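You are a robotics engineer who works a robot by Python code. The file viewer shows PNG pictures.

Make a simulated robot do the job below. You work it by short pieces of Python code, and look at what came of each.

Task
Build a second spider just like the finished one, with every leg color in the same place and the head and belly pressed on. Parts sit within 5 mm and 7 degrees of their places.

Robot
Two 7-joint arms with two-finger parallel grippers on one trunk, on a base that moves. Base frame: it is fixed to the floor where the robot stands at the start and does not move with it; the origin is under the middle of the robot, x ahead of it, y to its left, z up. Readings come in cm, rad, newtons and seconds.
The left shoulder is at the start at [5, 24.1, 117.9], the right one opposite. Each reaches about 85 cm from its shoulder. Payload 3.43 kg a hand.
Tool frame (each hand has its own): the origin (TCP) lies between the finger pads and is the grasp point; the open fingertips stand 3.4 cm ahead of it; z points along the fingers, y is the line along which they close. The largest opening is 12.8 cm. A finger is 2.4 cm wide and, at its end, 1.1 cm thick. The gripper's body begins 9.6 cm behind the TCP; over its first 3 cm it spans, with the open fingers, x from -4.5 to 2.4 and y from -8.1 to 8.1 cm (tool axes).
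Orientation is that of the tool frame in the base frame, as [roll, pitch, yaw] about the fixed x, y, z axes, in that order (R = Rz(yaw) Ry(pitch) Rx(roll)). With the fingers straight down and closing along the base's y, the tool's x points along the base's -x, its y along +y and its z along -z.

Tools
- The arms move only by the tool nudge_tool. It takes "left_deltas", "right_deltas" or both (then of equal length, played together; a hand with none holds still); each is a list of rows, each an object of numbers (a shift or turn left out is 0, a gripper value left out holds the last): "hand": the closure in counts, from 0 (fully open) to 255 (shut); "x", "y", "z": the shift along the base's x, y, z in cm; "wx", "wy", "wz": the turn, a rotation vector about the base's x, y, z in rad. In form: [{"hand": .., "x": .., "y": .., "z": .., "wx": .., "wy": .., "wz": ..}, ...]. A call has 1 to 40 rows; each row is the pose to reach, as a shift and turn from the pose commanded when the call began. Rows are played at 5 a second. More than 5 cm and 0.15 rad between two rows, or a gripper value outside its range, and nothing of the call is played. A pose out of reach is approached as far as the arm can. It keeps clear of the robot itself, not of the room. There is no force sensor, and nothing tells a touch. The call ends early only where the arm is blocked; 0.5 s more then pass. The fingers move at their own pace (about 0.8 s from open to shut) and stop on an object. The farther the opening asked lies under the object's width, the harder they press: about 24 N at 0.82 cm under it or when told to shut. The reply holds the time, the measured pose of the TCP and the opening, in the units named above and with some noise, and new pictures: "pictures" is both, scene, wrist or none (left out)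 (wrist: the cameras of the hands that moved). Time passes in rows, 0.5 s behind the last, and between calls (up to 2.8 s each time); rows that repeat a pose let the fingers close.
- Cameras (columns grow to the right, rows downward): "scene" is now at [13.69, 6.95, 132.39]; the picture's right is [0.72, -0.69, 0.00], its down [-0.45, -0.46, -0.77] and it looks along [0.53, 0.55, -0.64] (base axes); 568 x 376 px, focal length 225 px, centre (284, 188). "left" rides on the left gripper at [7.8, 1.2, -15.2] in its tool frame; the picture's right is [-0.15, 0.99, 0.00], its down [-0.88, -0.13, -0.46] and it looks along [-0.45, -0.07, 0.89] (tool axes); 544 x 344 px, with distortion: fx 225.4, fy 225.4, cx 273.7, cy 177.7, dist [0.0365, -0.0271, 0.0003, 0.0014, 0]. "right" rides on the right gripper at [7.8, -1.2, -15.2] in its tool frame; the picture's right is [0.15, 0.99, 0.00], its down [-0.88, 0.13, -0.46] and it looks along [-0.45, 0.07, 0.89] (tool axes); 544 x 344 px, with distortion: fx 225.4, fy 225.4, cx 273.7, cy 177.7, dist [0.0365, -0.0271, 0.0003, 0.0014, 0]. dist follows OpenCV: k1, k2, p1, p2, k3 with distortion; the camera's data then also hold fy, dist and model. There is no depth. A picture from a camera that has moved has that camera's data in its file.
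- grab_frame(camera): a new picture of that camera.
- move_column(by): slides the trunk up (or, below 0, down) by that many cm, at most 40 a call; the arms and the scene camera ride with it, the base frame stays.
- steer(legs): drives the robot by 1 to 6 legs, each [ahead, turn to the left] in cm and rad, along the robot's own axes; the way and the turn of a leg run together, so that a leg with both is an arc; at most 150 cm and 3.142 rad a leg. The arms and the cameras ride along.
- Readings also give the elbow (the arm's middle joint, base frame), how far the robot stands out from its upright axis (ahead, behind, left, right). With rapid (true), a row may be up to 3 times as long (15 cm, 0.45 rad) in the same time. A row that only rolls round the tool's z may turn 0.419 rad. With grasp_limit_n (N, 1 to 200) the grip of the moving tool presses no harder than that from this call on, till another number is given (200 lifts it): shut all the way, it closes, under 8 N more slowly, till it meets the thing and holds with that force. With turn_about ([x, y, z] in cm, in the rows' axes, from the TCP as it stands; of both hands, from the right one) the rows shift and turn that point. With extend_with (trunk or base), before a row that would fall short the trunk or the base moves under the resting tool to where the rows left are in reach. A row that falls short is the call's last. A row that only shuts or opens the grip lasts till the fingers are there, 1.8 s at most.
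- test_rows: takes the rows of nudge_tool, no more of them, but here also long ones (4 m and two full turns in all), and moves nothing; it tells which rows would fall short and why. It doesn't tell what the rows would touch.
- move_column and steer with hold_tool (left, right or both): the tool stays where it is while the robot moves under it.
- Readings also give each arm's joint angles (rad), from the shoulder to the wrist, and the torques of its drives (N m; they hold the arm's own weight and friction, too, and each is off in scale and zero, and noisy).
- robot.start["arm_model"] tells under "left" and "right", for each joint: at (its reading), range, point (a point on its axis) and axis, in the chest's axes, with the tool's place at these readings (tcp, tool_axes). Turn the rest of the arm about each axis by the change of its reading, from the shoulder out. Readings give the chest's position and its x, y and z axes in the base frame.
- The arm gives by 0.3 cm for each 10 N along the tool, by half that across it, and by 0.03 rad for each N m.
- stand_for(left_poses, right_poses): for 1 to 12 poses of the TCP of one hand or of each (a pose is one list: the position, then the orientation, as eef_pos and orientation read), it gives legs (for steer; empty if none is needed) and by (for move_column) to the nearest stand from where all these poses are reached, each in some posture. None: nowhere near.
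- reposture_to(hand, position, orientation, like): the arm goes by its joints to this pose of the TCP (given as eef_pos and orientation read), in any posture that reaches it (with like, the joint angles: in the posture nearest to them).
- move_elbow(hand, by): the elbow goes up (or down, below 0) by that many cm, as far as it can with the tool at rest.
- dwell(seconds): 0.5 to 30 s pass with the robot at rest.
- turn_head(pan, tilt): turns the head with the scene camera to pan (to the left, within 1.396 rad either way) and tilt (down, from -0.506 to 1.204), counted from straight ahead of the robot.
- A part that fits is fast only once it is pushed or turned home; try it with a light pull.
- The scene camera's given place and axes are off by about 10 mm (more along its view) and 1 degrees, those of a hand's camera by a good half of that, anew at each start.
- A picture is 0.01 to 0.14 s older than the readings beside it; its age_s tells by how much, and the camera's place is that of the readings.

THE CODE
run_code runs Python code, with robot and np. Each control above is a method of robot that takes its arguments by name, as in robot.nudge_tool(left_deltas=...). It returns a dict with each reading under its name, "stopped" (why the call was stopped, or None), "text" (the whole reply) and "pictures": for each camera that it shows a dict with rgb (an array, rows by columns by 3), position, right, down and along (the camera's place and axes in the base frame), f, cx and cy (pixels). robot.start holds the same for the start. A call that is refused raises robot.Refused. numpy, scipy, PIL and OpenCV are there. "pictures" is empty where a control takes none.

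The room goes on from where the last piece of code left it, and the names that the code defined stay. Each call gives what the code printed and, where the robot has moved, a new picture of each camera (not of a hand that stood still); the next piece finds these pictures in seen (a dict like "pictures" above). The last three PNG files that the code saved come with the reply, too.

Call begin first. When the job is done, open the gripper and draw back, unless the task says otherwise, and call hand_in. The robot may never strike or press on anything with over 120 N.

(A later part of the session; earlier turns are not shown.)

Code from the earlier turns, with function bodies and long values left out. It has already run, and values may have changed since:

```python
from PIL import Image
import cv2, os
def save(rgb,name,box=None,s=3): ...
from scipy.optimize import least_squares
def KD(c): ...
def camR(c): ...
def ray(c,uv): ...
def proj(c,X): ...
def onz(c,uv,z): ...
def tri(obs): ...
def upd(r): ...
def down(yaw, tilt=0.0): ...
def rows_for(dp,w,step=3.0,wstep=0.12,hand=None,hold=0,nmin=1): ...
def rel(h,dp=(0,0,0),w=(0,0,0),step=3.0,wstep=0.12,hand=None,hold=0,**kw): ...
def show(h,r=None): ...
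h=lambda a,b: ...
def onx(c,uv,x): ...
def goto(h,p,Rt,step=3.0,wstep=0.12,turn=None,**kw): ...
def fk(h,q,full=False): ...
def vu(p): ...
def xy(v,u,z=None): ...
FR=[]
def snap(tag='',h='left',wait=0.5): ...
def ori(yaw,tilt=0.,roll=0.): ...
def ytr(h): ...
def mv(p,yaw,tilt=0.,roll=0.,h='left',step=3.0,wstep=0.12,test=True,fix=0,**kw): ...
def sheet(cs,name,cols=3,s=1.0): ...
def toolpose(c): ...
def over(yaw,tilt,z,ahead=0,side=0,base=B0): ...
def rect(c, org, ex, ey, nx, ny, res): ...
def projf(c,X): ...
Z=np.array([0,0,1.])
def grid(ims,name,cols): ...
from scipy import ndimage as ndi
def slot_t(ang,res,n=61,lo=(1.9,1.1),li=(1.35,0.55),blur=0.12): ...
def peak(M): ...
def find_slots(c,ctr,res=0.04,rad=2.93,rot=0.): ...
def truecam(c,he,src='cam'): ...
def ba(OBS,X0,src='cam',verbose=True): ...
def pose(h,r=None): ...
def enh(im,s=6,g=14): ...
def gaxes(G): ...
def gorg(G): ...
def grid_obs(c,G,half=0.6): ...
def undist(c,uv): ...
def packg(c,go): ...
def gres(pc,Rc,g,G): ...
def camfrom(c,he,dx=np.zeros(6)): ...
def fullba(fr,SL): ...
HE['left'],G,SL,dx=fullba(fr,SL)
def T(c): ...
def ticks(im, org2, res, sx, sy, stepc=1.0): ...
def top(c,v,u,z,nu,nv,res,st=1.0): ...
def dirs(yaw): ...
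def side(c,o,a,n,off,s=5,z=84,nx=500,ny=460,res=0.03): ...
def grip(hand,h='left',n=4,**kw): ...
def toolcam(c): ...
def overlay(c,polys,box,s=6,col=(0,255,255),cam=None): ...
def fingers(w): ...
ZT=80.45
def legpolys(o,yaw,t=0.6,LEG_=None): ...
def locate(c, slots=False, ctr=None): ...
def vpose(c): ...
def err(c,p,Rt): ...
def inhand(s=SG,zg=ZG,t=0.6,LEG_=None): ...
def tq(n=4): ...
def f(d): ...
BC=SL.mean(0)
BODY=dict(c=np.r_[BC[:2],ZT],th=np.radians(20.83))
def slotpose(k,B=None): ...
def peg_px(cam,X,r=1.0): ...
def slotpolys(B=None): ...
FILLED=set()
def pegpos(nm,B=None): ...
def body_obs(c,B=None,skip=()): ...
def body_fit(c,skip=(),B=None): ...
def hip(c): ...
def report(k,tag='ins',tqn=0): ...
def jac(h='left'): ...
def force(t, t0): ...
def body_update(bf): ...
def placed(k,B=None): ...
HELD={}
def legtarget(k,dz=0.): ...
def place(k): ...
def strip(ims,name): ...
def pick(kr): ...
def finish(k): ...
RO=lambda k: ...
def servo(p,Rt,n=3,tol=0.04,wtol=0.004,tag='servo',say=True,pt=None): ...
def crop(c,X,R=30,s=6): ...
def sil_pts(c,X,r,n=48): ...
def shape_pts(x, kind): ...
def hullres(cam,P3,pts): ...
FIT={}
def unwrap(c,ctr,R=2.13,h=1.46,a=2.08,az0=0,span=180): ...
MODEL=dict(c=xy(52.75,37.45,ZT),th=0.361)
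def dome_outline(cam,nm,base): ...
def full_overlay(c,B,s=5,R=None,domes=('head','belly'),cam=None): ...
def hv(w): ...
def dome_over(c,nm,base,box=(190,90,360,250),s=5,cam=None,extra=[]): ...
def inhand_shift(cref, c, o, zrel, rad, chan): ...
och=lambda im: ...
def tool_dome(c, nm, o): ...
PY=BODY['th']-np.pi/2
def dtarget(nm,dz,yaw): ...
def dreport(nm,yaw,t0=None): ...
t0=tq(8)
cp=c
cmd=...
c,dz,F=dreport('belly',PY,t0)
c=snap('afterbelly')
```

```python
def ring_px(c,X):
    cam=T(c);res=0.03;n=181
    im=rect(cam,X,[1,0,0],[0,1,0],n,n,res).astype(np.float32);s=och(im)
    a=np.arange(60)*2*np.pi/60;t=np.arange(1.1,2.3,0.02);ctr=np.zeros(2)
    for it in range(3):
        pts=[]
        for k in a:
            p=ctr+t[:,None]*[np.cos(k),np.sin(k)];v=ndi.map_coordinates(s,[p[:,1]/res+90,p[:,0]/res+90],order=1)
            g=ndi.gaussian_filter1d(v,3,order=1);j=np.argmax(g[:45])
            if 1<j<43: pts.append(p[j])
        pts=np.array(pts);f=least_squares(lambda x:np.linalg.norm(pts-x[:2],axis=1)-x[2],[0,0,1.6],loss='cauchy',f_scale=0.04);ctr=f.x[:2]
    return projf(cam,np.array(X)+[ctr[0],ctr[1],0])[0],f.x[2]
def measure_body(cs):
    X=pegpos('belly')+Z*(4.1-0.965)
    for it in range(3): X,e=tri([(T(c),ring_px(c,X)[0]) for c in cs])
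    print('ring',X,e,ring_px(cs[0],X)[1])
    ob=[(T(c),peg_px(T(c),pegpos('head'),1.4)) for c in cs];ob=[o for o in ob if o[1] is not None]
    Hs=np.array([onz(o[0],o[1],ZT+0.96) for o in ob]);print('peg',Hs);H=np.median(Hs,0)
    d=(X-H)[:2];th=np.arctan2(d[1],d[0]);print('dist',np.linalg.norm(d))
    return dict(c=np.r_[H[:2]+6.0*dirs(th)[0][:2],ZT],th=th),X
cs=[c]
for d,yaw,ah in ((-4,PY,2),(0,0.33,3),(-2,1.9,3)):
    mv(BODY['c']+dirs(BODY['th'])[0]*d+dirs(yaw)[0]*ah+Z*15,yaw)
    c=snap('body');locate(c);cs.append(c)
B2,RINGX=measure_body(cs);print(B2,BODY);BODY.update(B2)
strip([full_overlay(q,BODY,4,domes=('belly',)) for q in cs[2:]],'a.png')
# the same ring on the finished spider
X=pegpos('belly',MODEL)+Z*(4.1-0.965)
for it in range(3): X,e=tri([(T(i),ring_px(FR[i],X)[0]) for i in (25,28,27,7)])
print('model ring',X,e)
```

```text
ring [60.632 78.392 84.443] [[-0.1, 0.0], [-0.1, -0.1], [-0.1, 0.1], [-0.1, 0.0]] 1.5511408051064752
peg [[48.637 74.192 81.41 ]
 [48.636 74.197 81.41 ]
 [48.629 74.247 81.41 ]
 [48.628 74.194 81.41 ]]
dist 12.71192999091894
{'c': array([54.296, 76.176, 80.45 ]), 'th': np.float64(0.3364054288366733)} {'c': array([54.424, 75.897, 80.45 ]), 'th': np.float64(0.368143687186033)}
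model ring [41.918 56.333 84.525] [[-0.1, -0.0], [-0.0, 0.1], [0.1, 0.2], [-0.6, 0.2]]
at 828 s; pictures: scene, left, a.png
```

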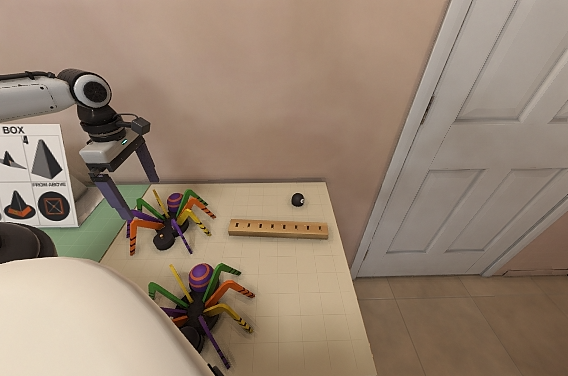

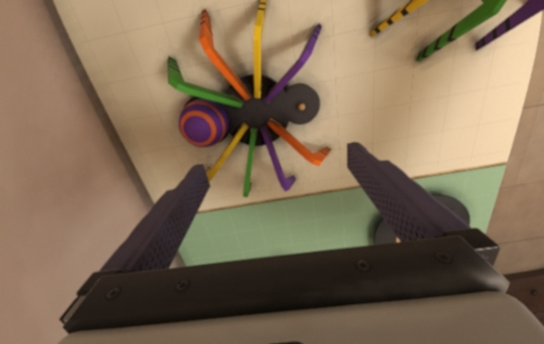

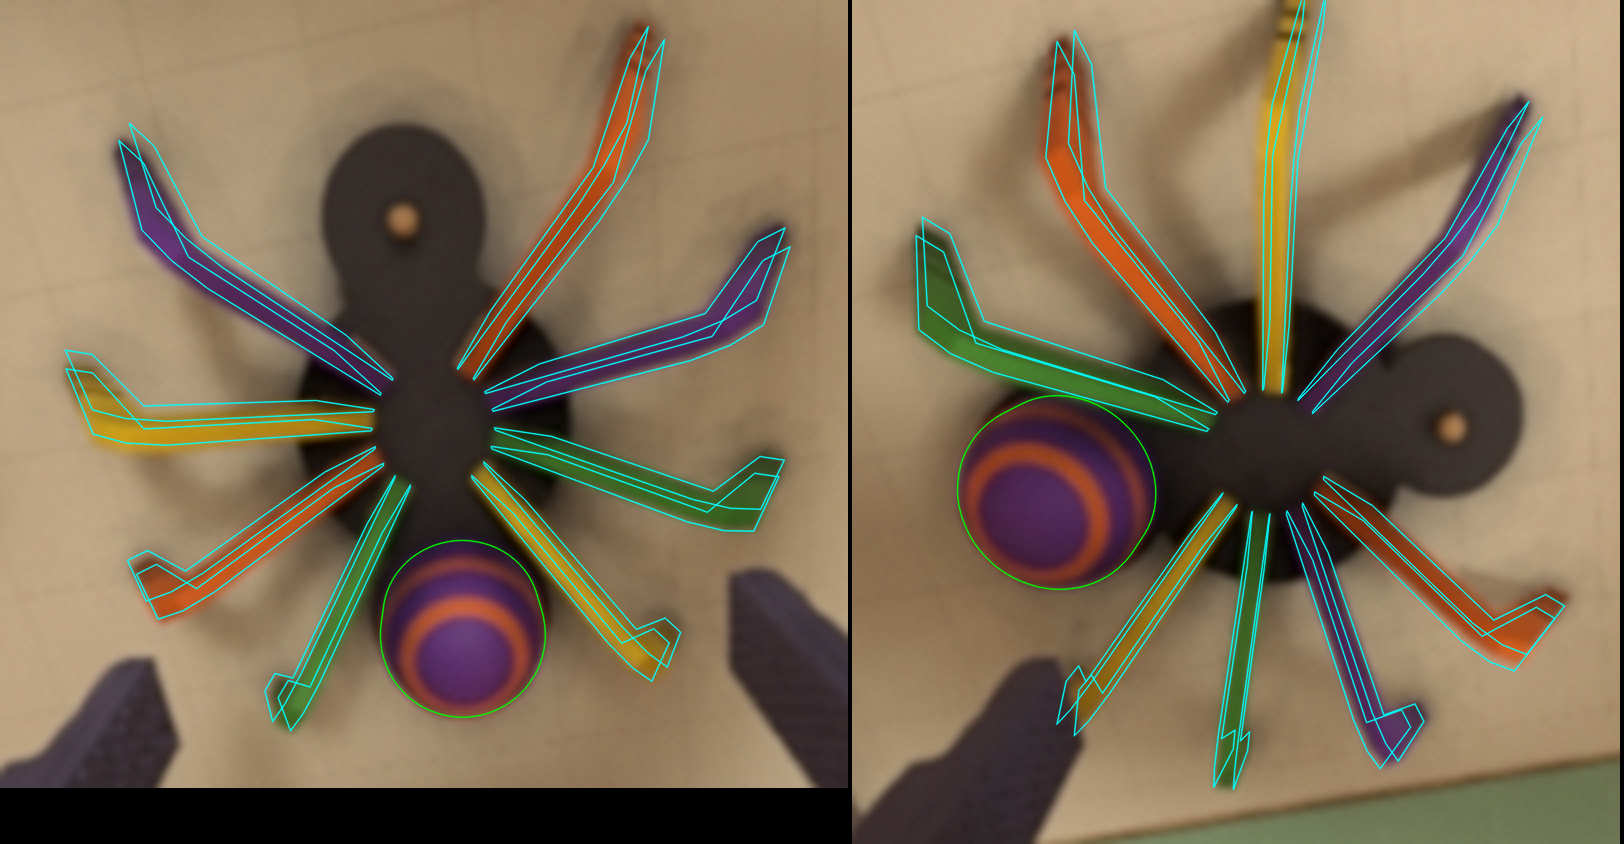

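```python
PY=BODY['th']-np.pi/2
hy=PY+(np.radians(-92.4)-(BODY['th']-np.pi));print(hy)
HP=np.r_[FIT['head'][:2],G['z']];ZH=3.75
assert mv(np.r_[BODY['c'][:2],99],1.2)
assert mv(HP+Z*19,hy);print(grip(hv(5.9)))
assert mv(HP+Z*(ZH+5.0),hy,step=2)
c=servo(HP+Z*(ZH+5.0),ori(hy),2,tol=0.08);ca=c;show('left')
print(robot.test_rows(left_deltas=rows_for([0,0,-5.2],[0,0,0]))['text'])
Image.fromarray(dome_over(c,'head',HP)).save('a.png')
print('wall side',vu(onz(T(246),(300,214),G['z'])))
```

```text
-0.04188790204786397
5.98
  err(tool axes) [ 0.058 -0.066  0.074] [ 0.001 -0.    -0.   ] n 63
  err(tool axes) [-0.084 -0.013  0.091] [ 0.001 -0.001 -0.   ] n 64
  err(tool axes) [-0.045  0.085  0.098] [ 0.    -0.    -0.001] n 64
left [77.46 43.17 86.87] [-3.141 -0.001  3.099] w 5.98 q [ 1.292  0.752 -1.222  0.899  1.316 -1.566  0.52 ] elb [50.81, 57.61, 111.14]
every row is in reach
wall side [98.733 14.813]
at 838 s; pictures: scene, left, a.png
```

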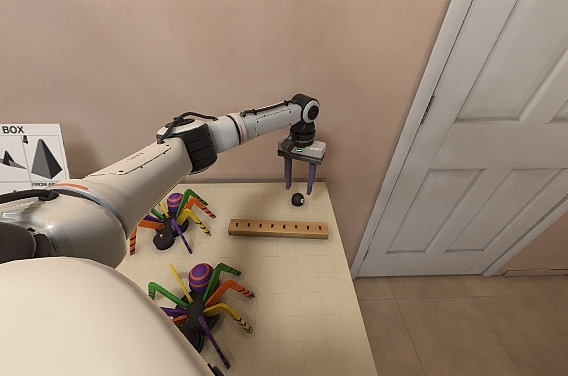

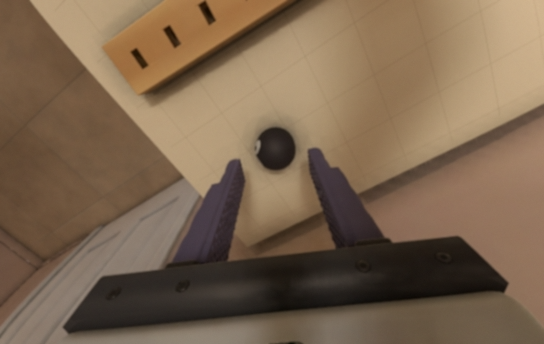

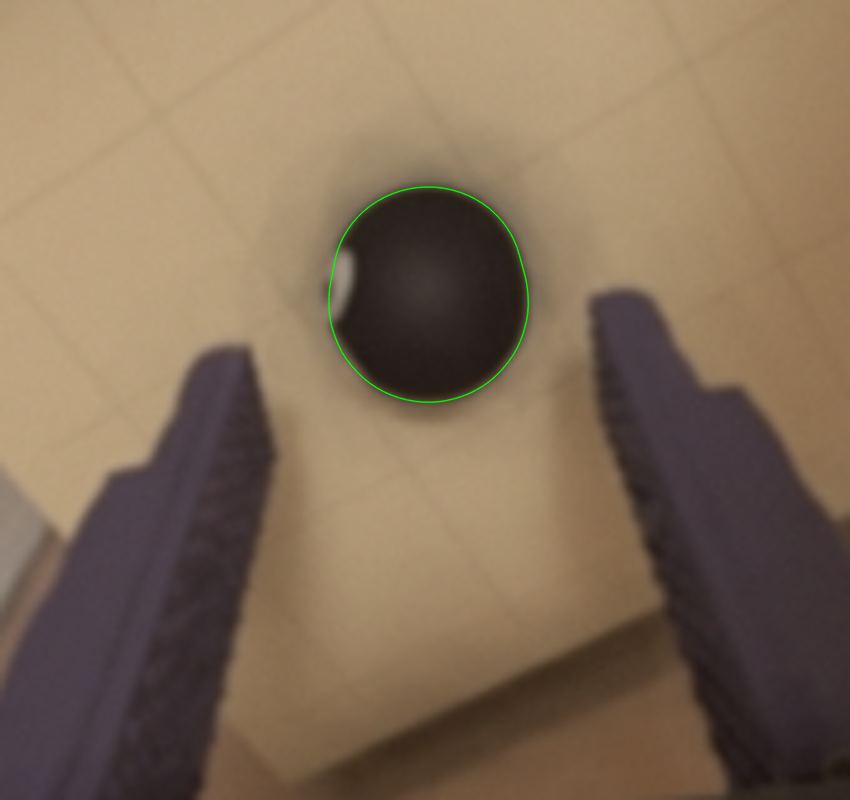

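```python
rel('left',(0,0,-5.0),step=0.8)
c=servo(HP+Z*ZH,ori(hy),5,tol=0.06);cref=c
p,Rv=vpose(cref);O0=Rv.inv().apply(HP-p);print('head base in tool',O0,'yaw err',(Rv*ori(hy).inv()).as_rotvec())
im0=dome_over(c,'head',HP)
def head_inhand(c,o):
    cam=toolcam(c);cam2=dict(c);cam2['p']=np.zeros(3);cam2['R']=np.eye(3);cam2['dx']=np.zeros(6)
    pts=sil_pts(cam2,np.array(o)-[0,0,1.7],2.1,72)
    def P3(d):
        x=FIT['head'].copy();x[:2]=0;return (shape_pts(x,'head')-Z*G['z'])*[1,1,-1]+o+[d[0],d[1],0]
    s=least_squares(lambda d:hullres(cam,P3(d),pts)-d[2],[1e-3,1e-3,1e-3],loss='cauchy',f_scale=0.4,diff_step=None)
    return s.x,len(pts)
print('before',head_inhand(cref,O0))
print(grip(255,n=8));c=snap('gh');locate(c);print(head_inhand(c,O0),vpose(c)[0]-p)
rel('left',(0,0,2),step=0.5);rel('left',(-2,0,14),step=2.5)
c=snap('gh');print(head_inhand(c,O0),c['w'])
strip([im0,tool_dome(c,'head',O0)],'a.png')
```

```text
err(tool axes) [-0.126  0.037  0.105] [-0.     0.    -0.001] n 54
  err(tool axes) [ 0.062  0.036 -0.059] [-0.    -0.    -0.001] n 54
  err(tool axes) [ 0.062  0.026 -0.057] [ 0.    -0.    -0.001] n 52
  err(tool axes) [0.051 0.036 0.086] [ 0.    -0.    -0.001] n 55
  err(tool axes) [-0.023  0.012  0.043] [-0.    -0.    -0.001] n 52
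head base in tool [-0.024  0.013  3.793] yaw err [-0.     0.    -0.001]
before (array([-0.004, -0.003, -0.044]), 48)
4.3
(array([-0.006,  0.015, -0.047]), 40) [-0.003 -0.006  0.002]
(array([-0.003,  0.006, -0.163]), 30) 4.3
at 851 s; pictures: scene, left, a.png
```

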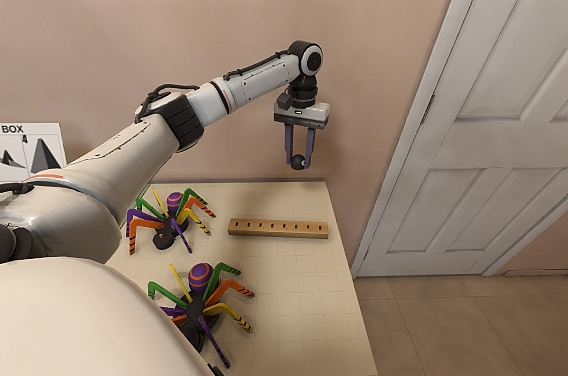

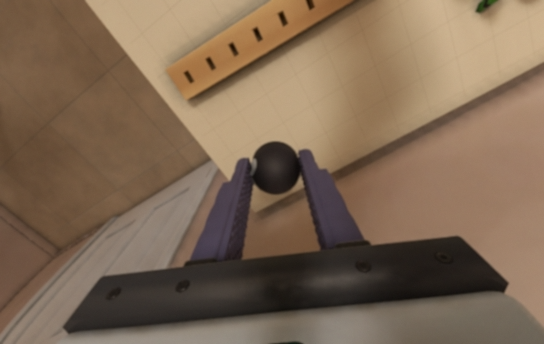

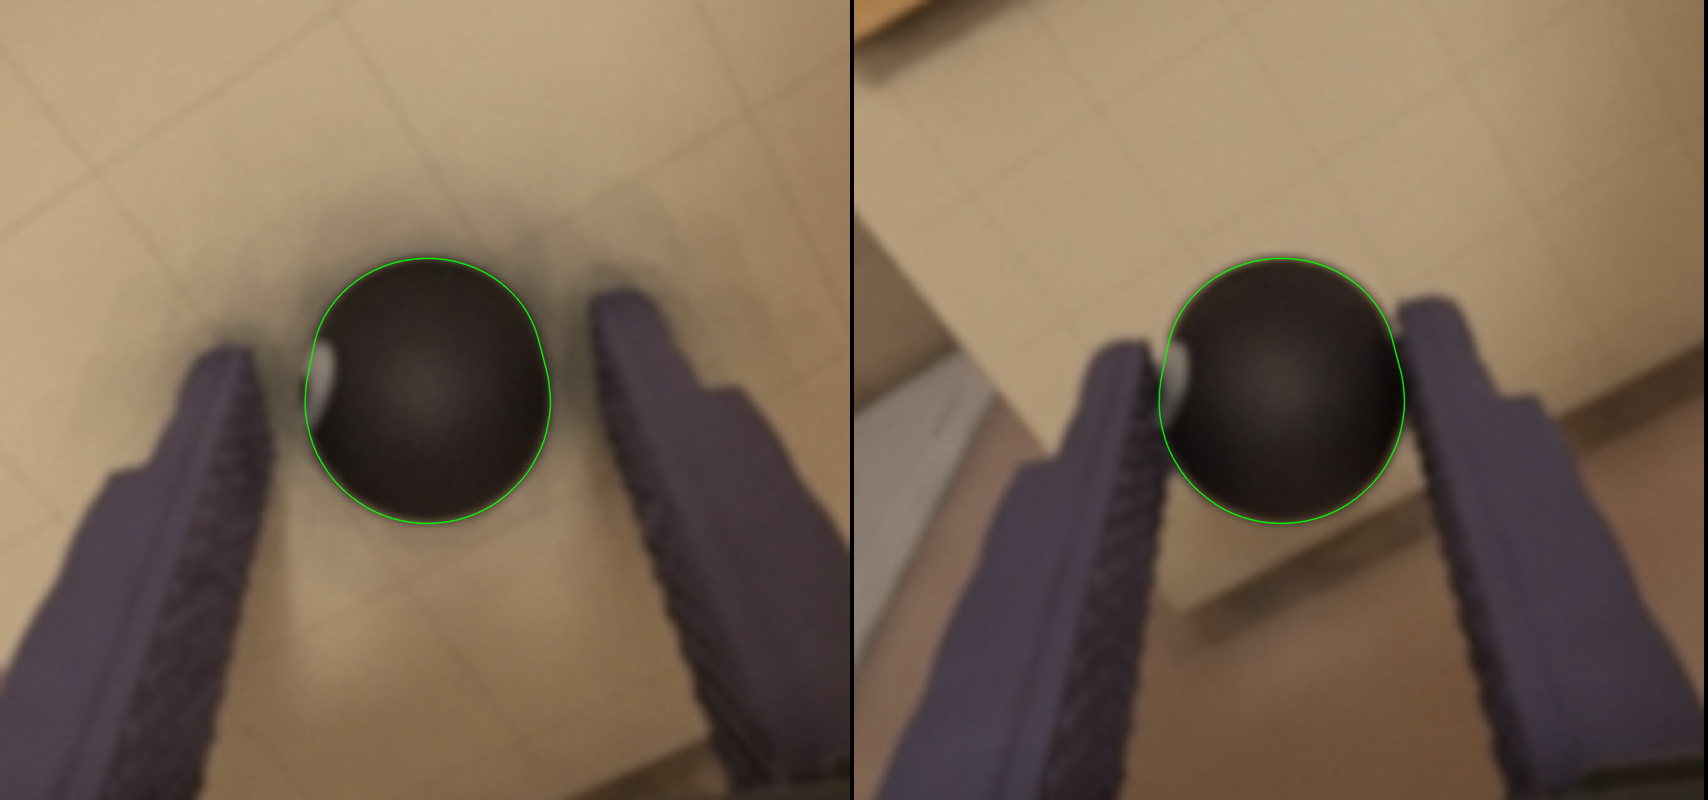

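```python
HELD['o']=O0+[-0.005,0.01,0]
def dreport(nm,yaw,t0=None):
    c=snap('dome');locate(c);dp,w=err(c,dtarget(nm,0,yaw),ori(yaw));A=ori(yaw).as_matrix()
    dp=dp+np.cross(w,A@HELD['o'])
    try: rg=(onz(T(c),ring_px(c,RINGX)[0],RINGX[2])-RINGX)[:2]
    except Exception as e: rg=None
    F=force(tq(4),t0) if t0 is not None else None
    print(c['i'],'dz %.2f'%-dp[2],'xy',(dp@A)[:2],'w',w@A,'ring',rg,'F',F)
    return c,-dp[2],F
assert mv(dtarget('head',14,PY),PY)
c=snap();locate(c);print([(k,X-pegpos(k)) for k,X in body_obs(c)])
assert mv(dtarget('head',9,PY),PY,step=2)
c=servo(dtarget('head',9,PY),ori(PY),2,tol=0.08,pt=HELD['o']);print([(k,X-pegpos(k)) for k,X in body_obs(c)]);ca=c
rel('left',(0,0,-4.5),step=1.0)
c=servo(dtarget('head',4.5,PY),ori(PY),1,tol=0.1,pt=HELD['o'])
rel('left',(0,0,-3.1),step=0.6)
c=servo(dtarget('head',1.4,PY),ori(PY),6,tol=0.05,pt=HELD['o']);show('left')
c,dz,_=dreport('head',PY)
strip([overlay(q,sum([placed(k) for k in (3,4)],[]),(200,40,440,250),4) for q in (ca,c)],'a.png')
```

```text
[('head', array([0.011, 0.013, 0.   ]))]
  err(tool axes) [-0.083 -0.094  0.121] [-0.001  0.001  0.002] n 134
  err(tool axes) [ 0.027 -0.088  0.001] [-0.002  0.     0.002] n 135
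  err(tool axes) [-0.082  0.004 -0.004] [-0.002  0.001  0.002] n 135
[('head', array([-0.034,  0.022,  0.   ]))]
  err(tool axes) [-0.115  0.05  -0.136] [ 0.002 -0.    -0.003] n 110
  err(tool axes) [-0.01  -0.061  0.06 ] [ 0.002  0.    -0.003] n 110
  err(tool axes) [-0.002 -0.06   0.063] [ 0.002 -0.001 -0.004] n 88
  err(tool axes) [-0.001 -0.008  0.004] [ 0.002 -0.    -0.003] n 86
left [48.64 74.24 85.58] [ 3.141 -0.001  1.905] w 4.3 q [ 1.269  2.094 -1.684  1.958  1.569 -1.164 -0.93 ] elb [21.51, 80.56, 121.13]
309 dz 1.41 xy [ 0.008 -0.012] w [ 0.002 -0.    -0.003] ring [ 0.052 -0.017] F None
at 865 s; pictures: scene, left, a.png
```

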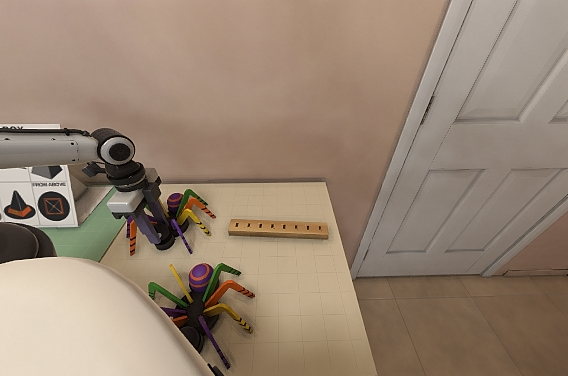

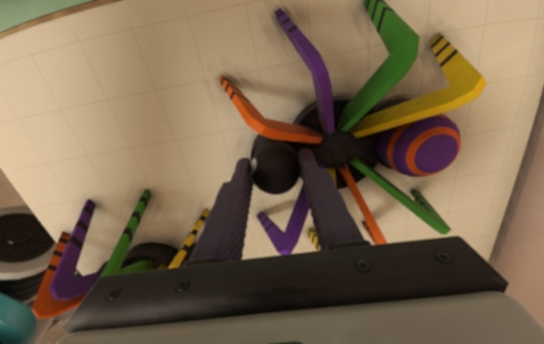

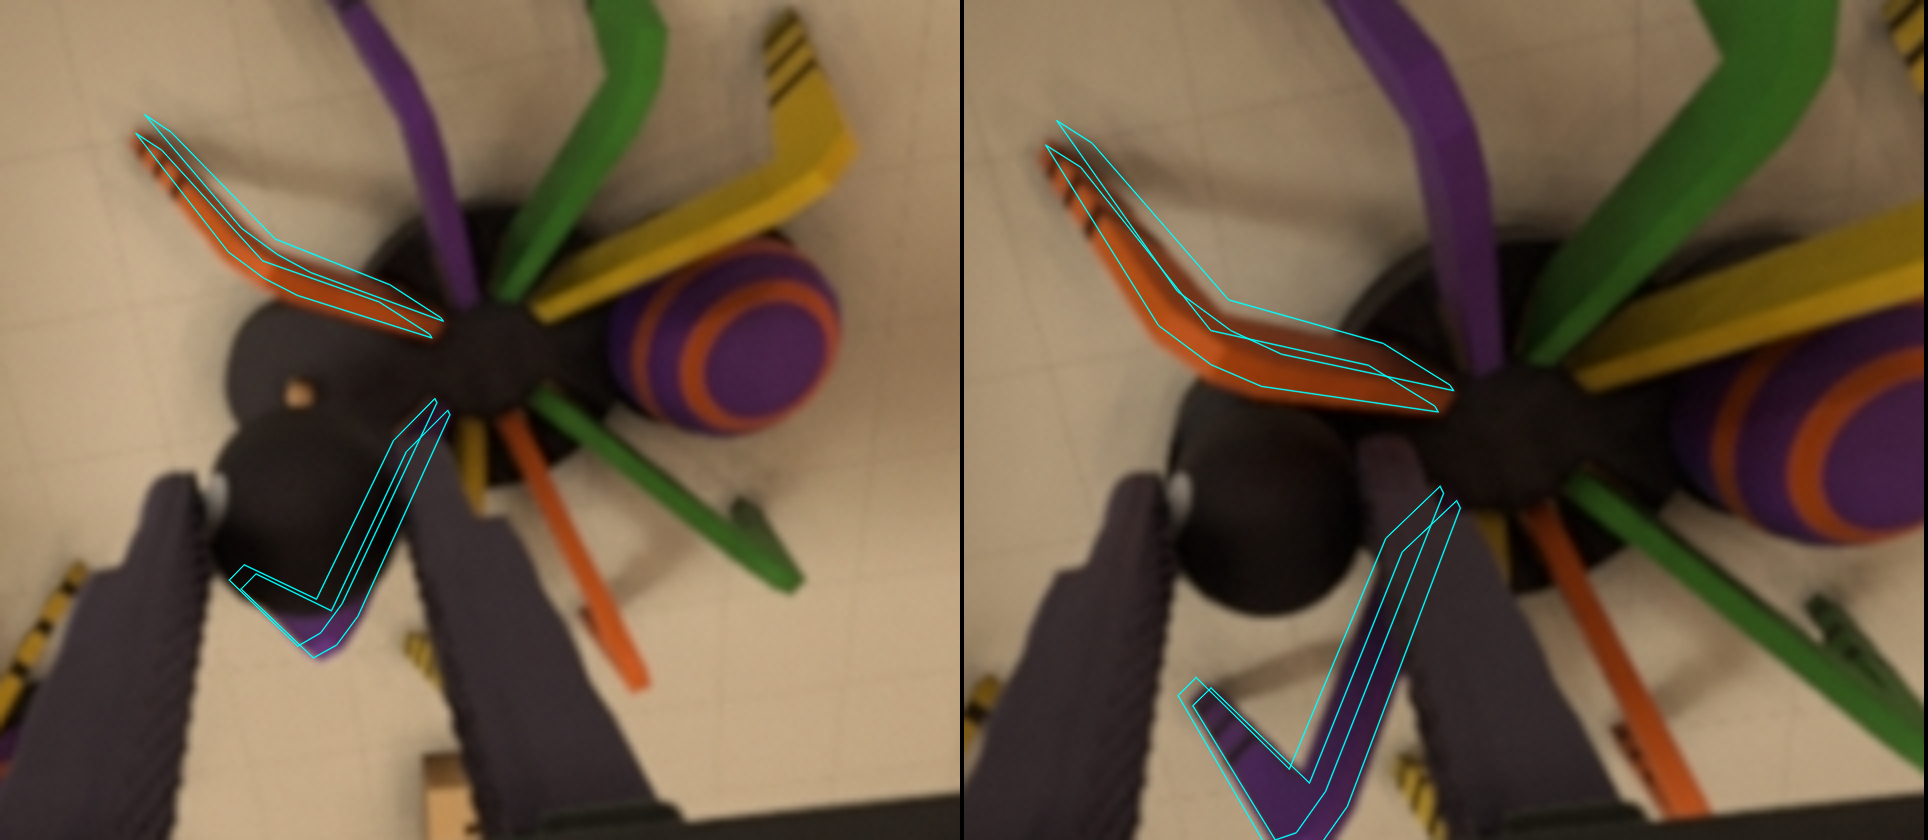

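```python
t0=tq(8);cmd=dz
for goal in (1.05,0.75,0.45,0.15,-0.15):
    rel('left',(0,0,goal-cmd),step=0.15,hold=1);cmd=goal;print('cmd',cmd)
    c,dz,F=dreport('head',PY,t0)
    if abs(F[2])>4.5 and goal>0.1: break
Image.fromarray(overlay(c,sum([placed(k) for k in (4,)],[]),(200,40,440,250),4)).save('a.png')
```

```text
cmd 1.05
310 dz 1.04 xy [ 0.031 -0.027] w [ 0.002 -0.001 -0.003] ring [ 0.056 -0.01 ] F [ 0.439 -0.209 -0.672]
cmd 0.75
311 dz 0.72 xy [-0.042 -0.032] w [ 0.002 -0.    -0.003] ring [ 0.058 -0.011] F [ 0.66  -0.079 -0.98 ]
cmd 0.45
312 dz 0.42 xy [-0.163  0.002] w [ 0.002  0.    -0.003] ring [ 0.043 -0.02 ] F [ 0.165  0.121 -0.7  ]
cmd 0.15
313 dz 0.21 xy [-0.153  0.061] w [ 0.004 -0.    -0.003] ring [ 0.024 -0.033] F [-0.545 -0.349 -2.142]
cmd -0.15
314 dz 0.00 xy [-0.135  0.02 ] w [ 0.002 -0.    -0.003] ring [ 0.018 -0.032] F [-1.148 -0.796 -5.764]
at 886 s; pictures: scene, left, a.png
```

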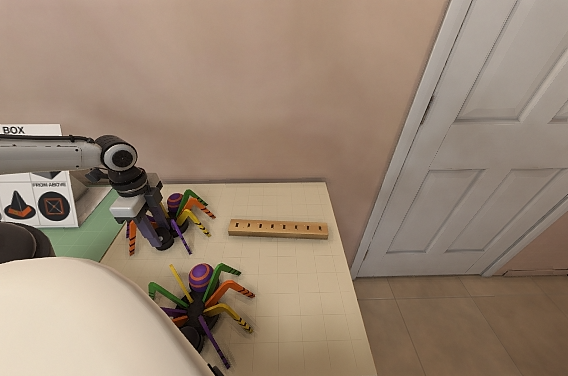

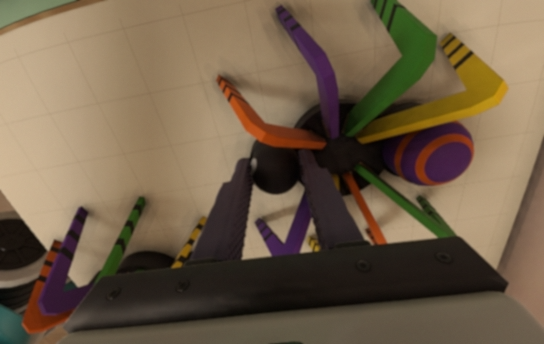

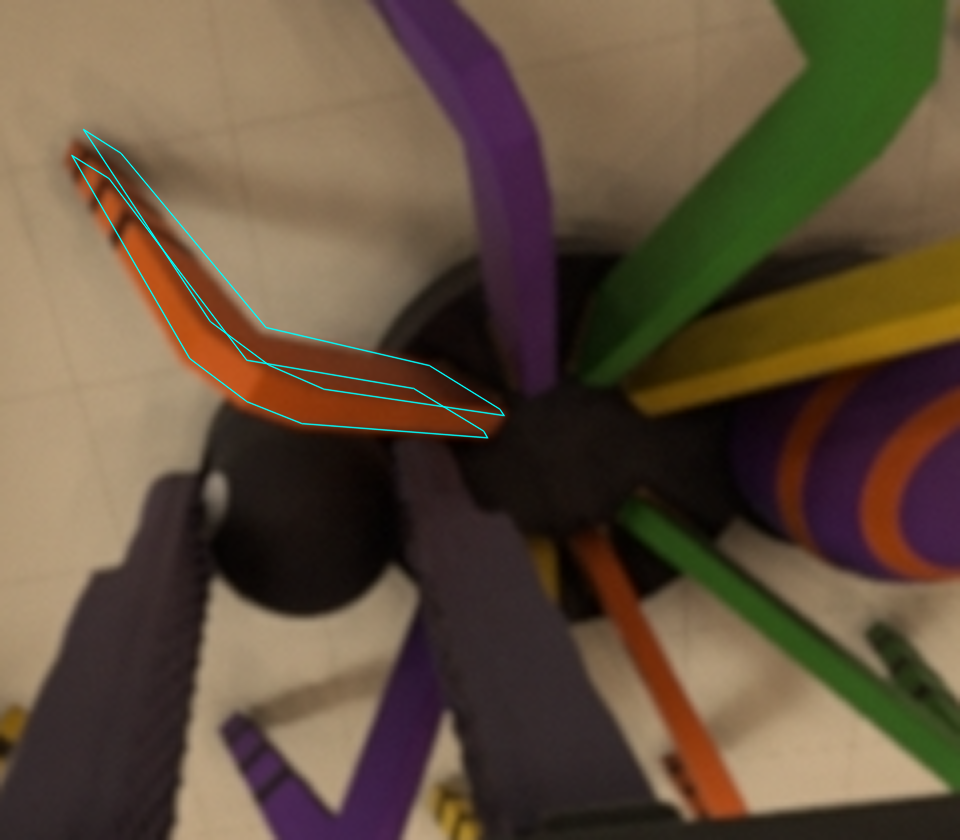

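```python
for goal in (-0.4,-0.6,-0.8,-0.95):
    rel('left',(0,0,goal-cmd),step=0.15,hold=2);cmd=goal;print('cmd',cmd)
    c,dz,F=dreport('head',PY,t0)
    if abs(F[2])>16: break
cp=c
for goal in (-0.1,0.08,0.25):
    rel('left',(0,0,goal-cmd),step=0.15,hold=2);cmd=goal;print('cmd',cmd)
    c,dz,F=dreport('head',PY,t0)
    if dz>0.12: break
strip([overlay(q,sum([placed(k) for k in (4,5,6)],[]),(200,20,440,230),4) for q in (cp,c)],'a.png')
```

```text
cmd -0.4
315 dz 0.00 xy [-0.133  0.02 ] w [ 0.003 -0.001 -0.002] ring [ 0.021 -0.032] F [  0.33   -1.019 -12.623]
cmd -0.6
316 dz -0.14 xy [-0.121  0.016] w [ 0.008 -0.001 -0.002] ring [ 0.022 -0.034] F [  0.051  -1.239 -15.968]
cmd -0.8
317 dz -0.27 xy [-0.109  0.019] w [ 0.005 -0.001 -0.002] ring [ 0.021 -0.046] F [  1.982  -0.858 -16.933]
cmd -0.1
318 dz -0.25 xy [-0.184  0.145] w [ 0.001  0.001 -0.005] ring [-0.109 -0.048] F [ 1.127 -0.121  1.793]
cmd 0.08
319 dz -0.14 xy [-0.091  0.066] w [-0.004 -0.    -0.003] ring [ 0.041 -0.078] F [ 0.566 -0.537  4.486]
cmd 0.25
320 dz 0.03 xy [-0.185  0.11 ] w [-0.007  0.    -0.004] ring [ 0.039 -0.023] F [ 0.92  -0.255  4.687]
at 907 s; pictures: scene, a.png
```

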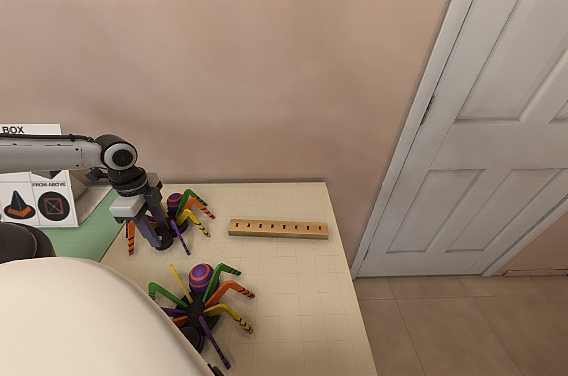

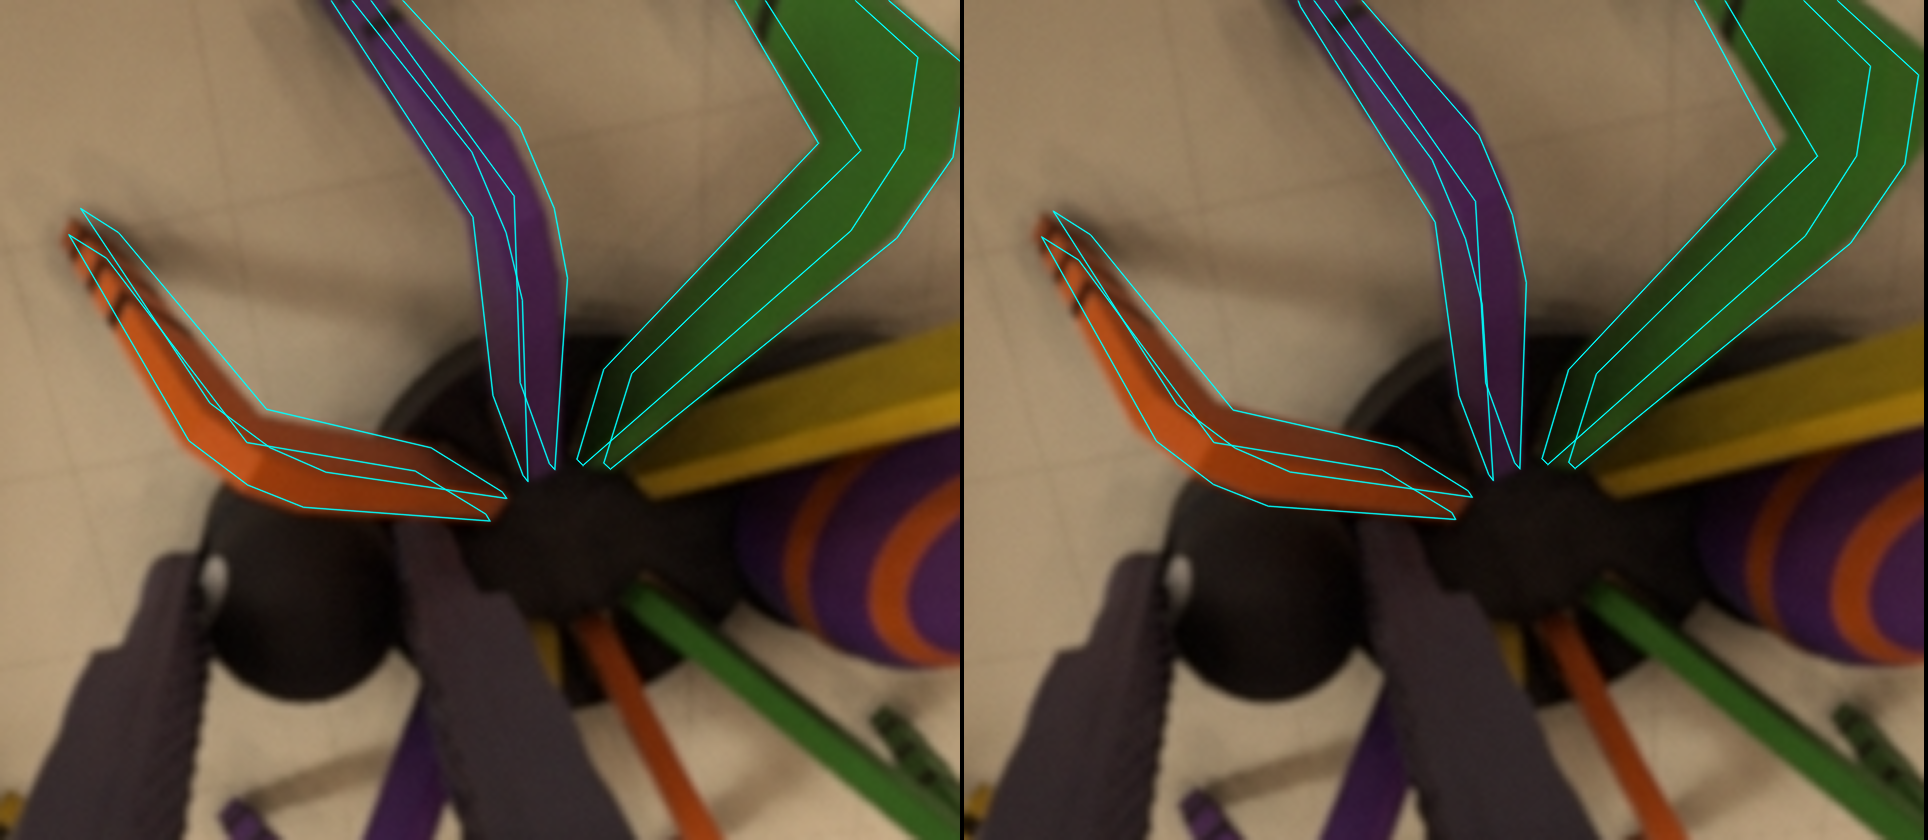

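```python
for goal in (-0.15,-0.55,-0.25):
    rel('left',(0,0,goal-cmd),step=0.12,hold=2);cmd=goal;print('cmd',cmd)
    c,dz,F=dreport('head',PY,t0)
print(grip(hv(4.85),n=5))
c,dz,F=dreport('head',PY,t0)
rel('left',(0,0,3),step=0.5);rel('left',(0,0,10),step=2)
FILLED.add('head')
grip(0)
cs=[]
for d,yaw,ah,tilt in ((0,PY,3,0),(-2,0.33,0,0),(-4,0.33,0,0.35),(0,1.9,3,0),(0,-2.8,3,0)):
    if mv(BODY['c']+dirs(BODY['th'])[0]*d+dirs(yaw)[0]*ah+Z*16,yaw,tilt):
        c=snap('final');locate(c);cs.append(c)
sheet(cs,'a.png')
strip([full_overlay(q,BODY,4) for q in cs[:2]],'b.png')
```

```text
cmd -0.15
321 dz -0.26 xy [-0.202  0.039] w [ 0.008 -0.001 -0.005] ring [-0.022 -0.013] F [ 0.88   0.223 -0.014]
cmd -0.55
322 dz -0.26 xy [-0.199  0.037] w [ 0.008 -0.001 -0.004] ring [-0.018 -0.011] F [-0.546 -0.813 -9.857]
cmd -0.25
323 dz -0.26 xy [-0.167  0.064] w [ 0.007 -0.001 -0.003] ring [-0.034 -0.032] F [-1.602 -0.653 -0.774]
4.91
324 dz -0.27 xy [-0.182  0.111] w [ 0.002 -0.    -0.003] ring [-0.054 -0.038] F [-0.003 -0.251 -0.497]
at 947 s; pictures: scene, left, a.png, b.png
```

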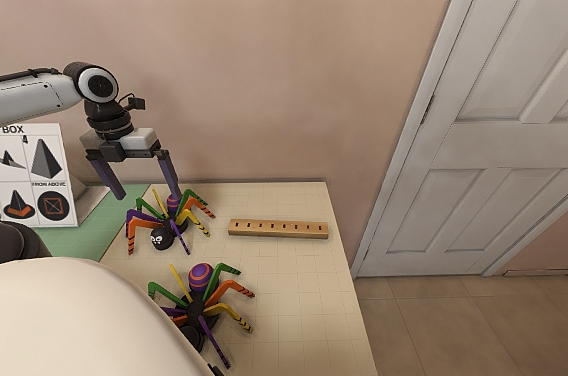

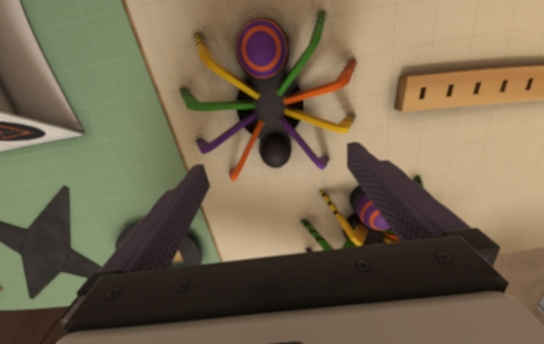

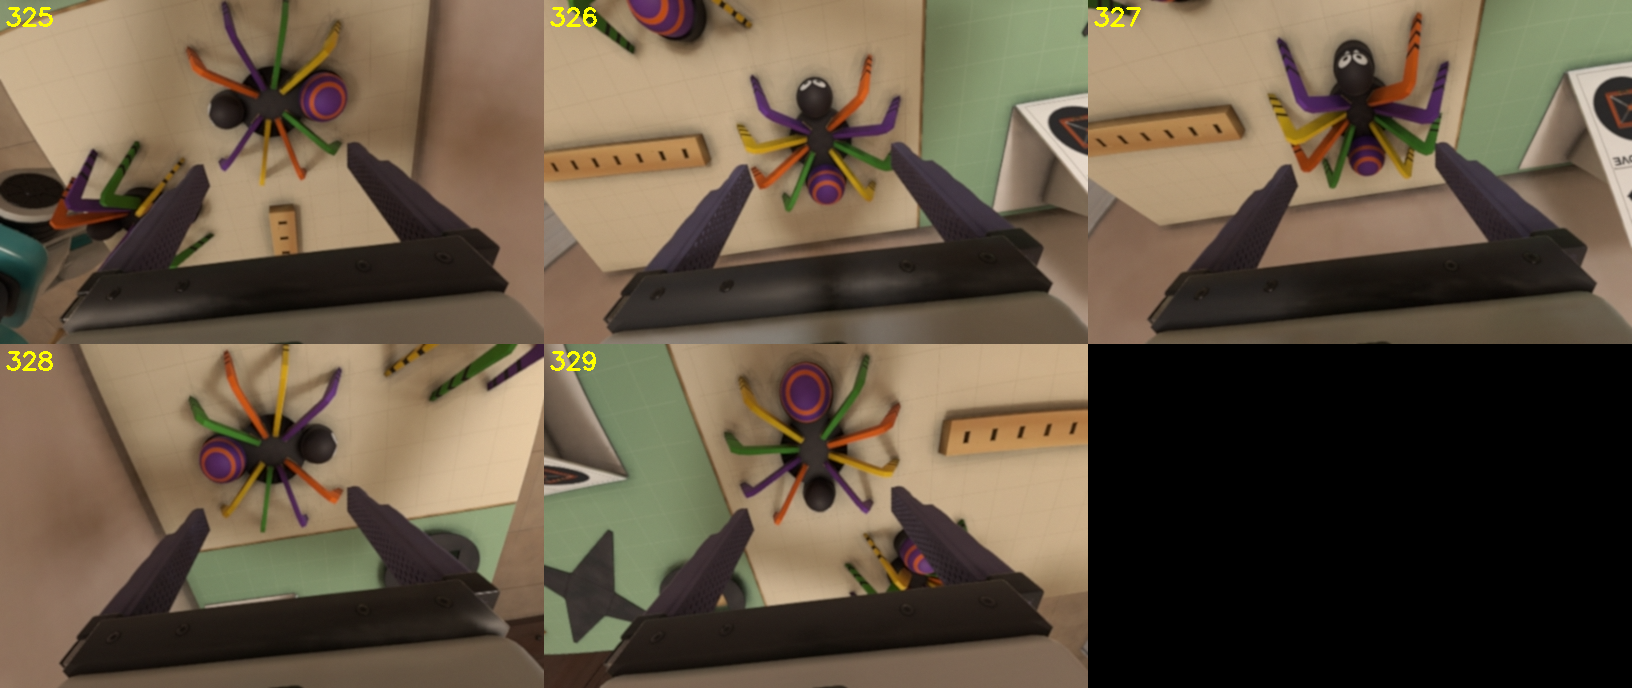

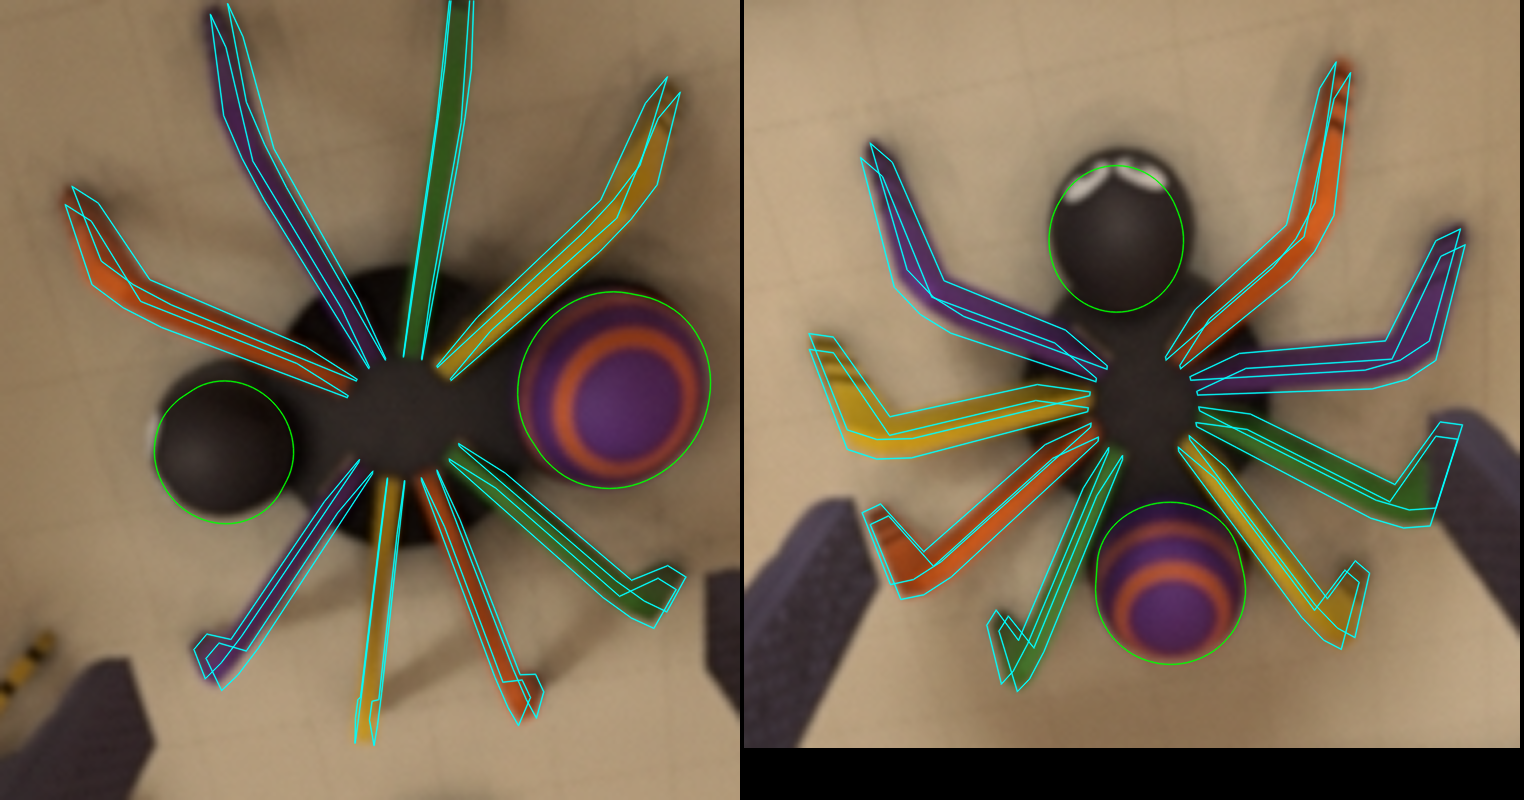

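```python
X=RINGX.copy()
for it in range(3): X,e=tri([(T(q),ring_px(q,X)[0]) for q in (cs[0],cs[1],cs[3],cs[4])])
print('ring',X,e);RINGX=X
# body outline: top rims of the three discs against the mat
def rim_pts(c,ctr,R,angs,zs=(ZT,)):
    cam=T(c);out=[];B=c['rgb'].astype(np.float32)
    for a in angs:
        d=np.array([np.cos(a),np.sin(a),0])
        if (cam['position']-(ctr+d*R))@d>-0.5: continue   # only rims that hide the side wall
        t=np.arange(-0.6,0.61,0.03);P_=ctr+(R+t)[:,None]*d;uv=projf(cam,P_).astype(np.float32)
        v=cv2.remap(B,uv[None,:,0],uv[None,:,1],cv2.INTER_CUBIC)[0]
        sat=(v.max(1)-v.min(1))
        if v[:6,1].max()>75 or sat[:6].max()>22 or v[-6:,1].min()<75 or not(1.05<v[-1,0]/v[-1,1]<1.35 and 1.1<v[-1,1]/v[-1,2]<1.55): continue
        g=ndi.gaussian_filter1d(v[:,1],2,order=1);j=np.argmax(g)
        if 4<j<len(t)-5: out.append(P_[j])
    return np.array(out).reshape(-1,3)
angs=np.arange(0,360,3)*np.pi/180
ref=[FR[i] for i in (7,8,9,10,11,13,14,15)];B0_=dict(c=np.r_[BC[:2],ZT],th=np.radians(20.83))
def discs(cs,B,RR):
    out=[]
    for off,R in zip((0,-6.0,6.7),RR):
        ctr=B['c']+dirs(B['th'])[0]*off;pts=np.vstack([rim_pts(q,ctr,R,angs) for q in cs]);out.append(pts)
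    return out
RR=[]
for off,R,pts in zip((0,-6.0,6.7),(4.5,2.5,3.2),discs(ref,B0_,(4.5,2.5,3.2))):
    ctr=B0_['c']+dirs(B0_['th'])[0]*off;f=least_squares(lambda x:np.linalg.norm(pts[:,:2]-ctr[:2]-x[:2],axis=1)-x[2],[0,0,R],loss='cauchy',f_scale=0.05);print(off,len(pts),f.x);RR.append(f.x[2])
def body_rim_fit(cs,B,ring=None):
    ps=discs(cs,B,RR)
    def f(x):
        a=dirs(x[2])[0][:2];r=[np.linalg.norm(p[:,:2]-x[:2]-a*off,axis=1)-R for p,off,R in zip(ps,(0,-6,6.7),RR)]
        if ring is not None: r.append((x[:2]+a*6.7-ring[:2])*3)
        return np.concatenate(r)
    s=least_squares(f,np.r_[B['c'][:2],B['th']],loss='cauchy',f_scale=0.05);print([len(p) for p in ps],s.x,np.median(abs(s.fun)))
    return dict(c=np.r_[s.x[:2],ZT],th=s.x[2])
body_rim_fit(ref,B0_)
BODY.update(body_rim_fit(cs,BODY,RINGX));print(BODY,np.degrees(BODY['th'])-180)
grid([unwrap(q,pegpos('head')-Z*0.965,az0=-160) for q in (cs[1],cs[2])],'a.png',2)
strip([full_overlay(q,BODY,5) for q in (cs[0],cs[3])],'b.png')
strip([full_overlay(q,BODY,5) for q in (cs[2],cs[4])],'c.png')
```

```text
ring [60.508 78.349 84.442] [[-0.2, -0.0], [0.0, 0.1], [0.0, -0.0], [-0.0, -0.1]]
0 222 [0.006 0.006 4.545]
-6.0 487 [0.021 0.004 2.458]
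6.7 455 [-0.007 -0.     3.251]
[273, 484, 466] [54.469 75.985  0.364] 0.00814586350935187
[68, 242, 2] [54.154 76.228  0.319] 0.04449787381858683
{'c': array([54.154, 76.228, 80.45 ]), 'th': np.float64(0.3186109465578342)} -161.74493745556788
at 947 s; pictures: a.png, b.png
```

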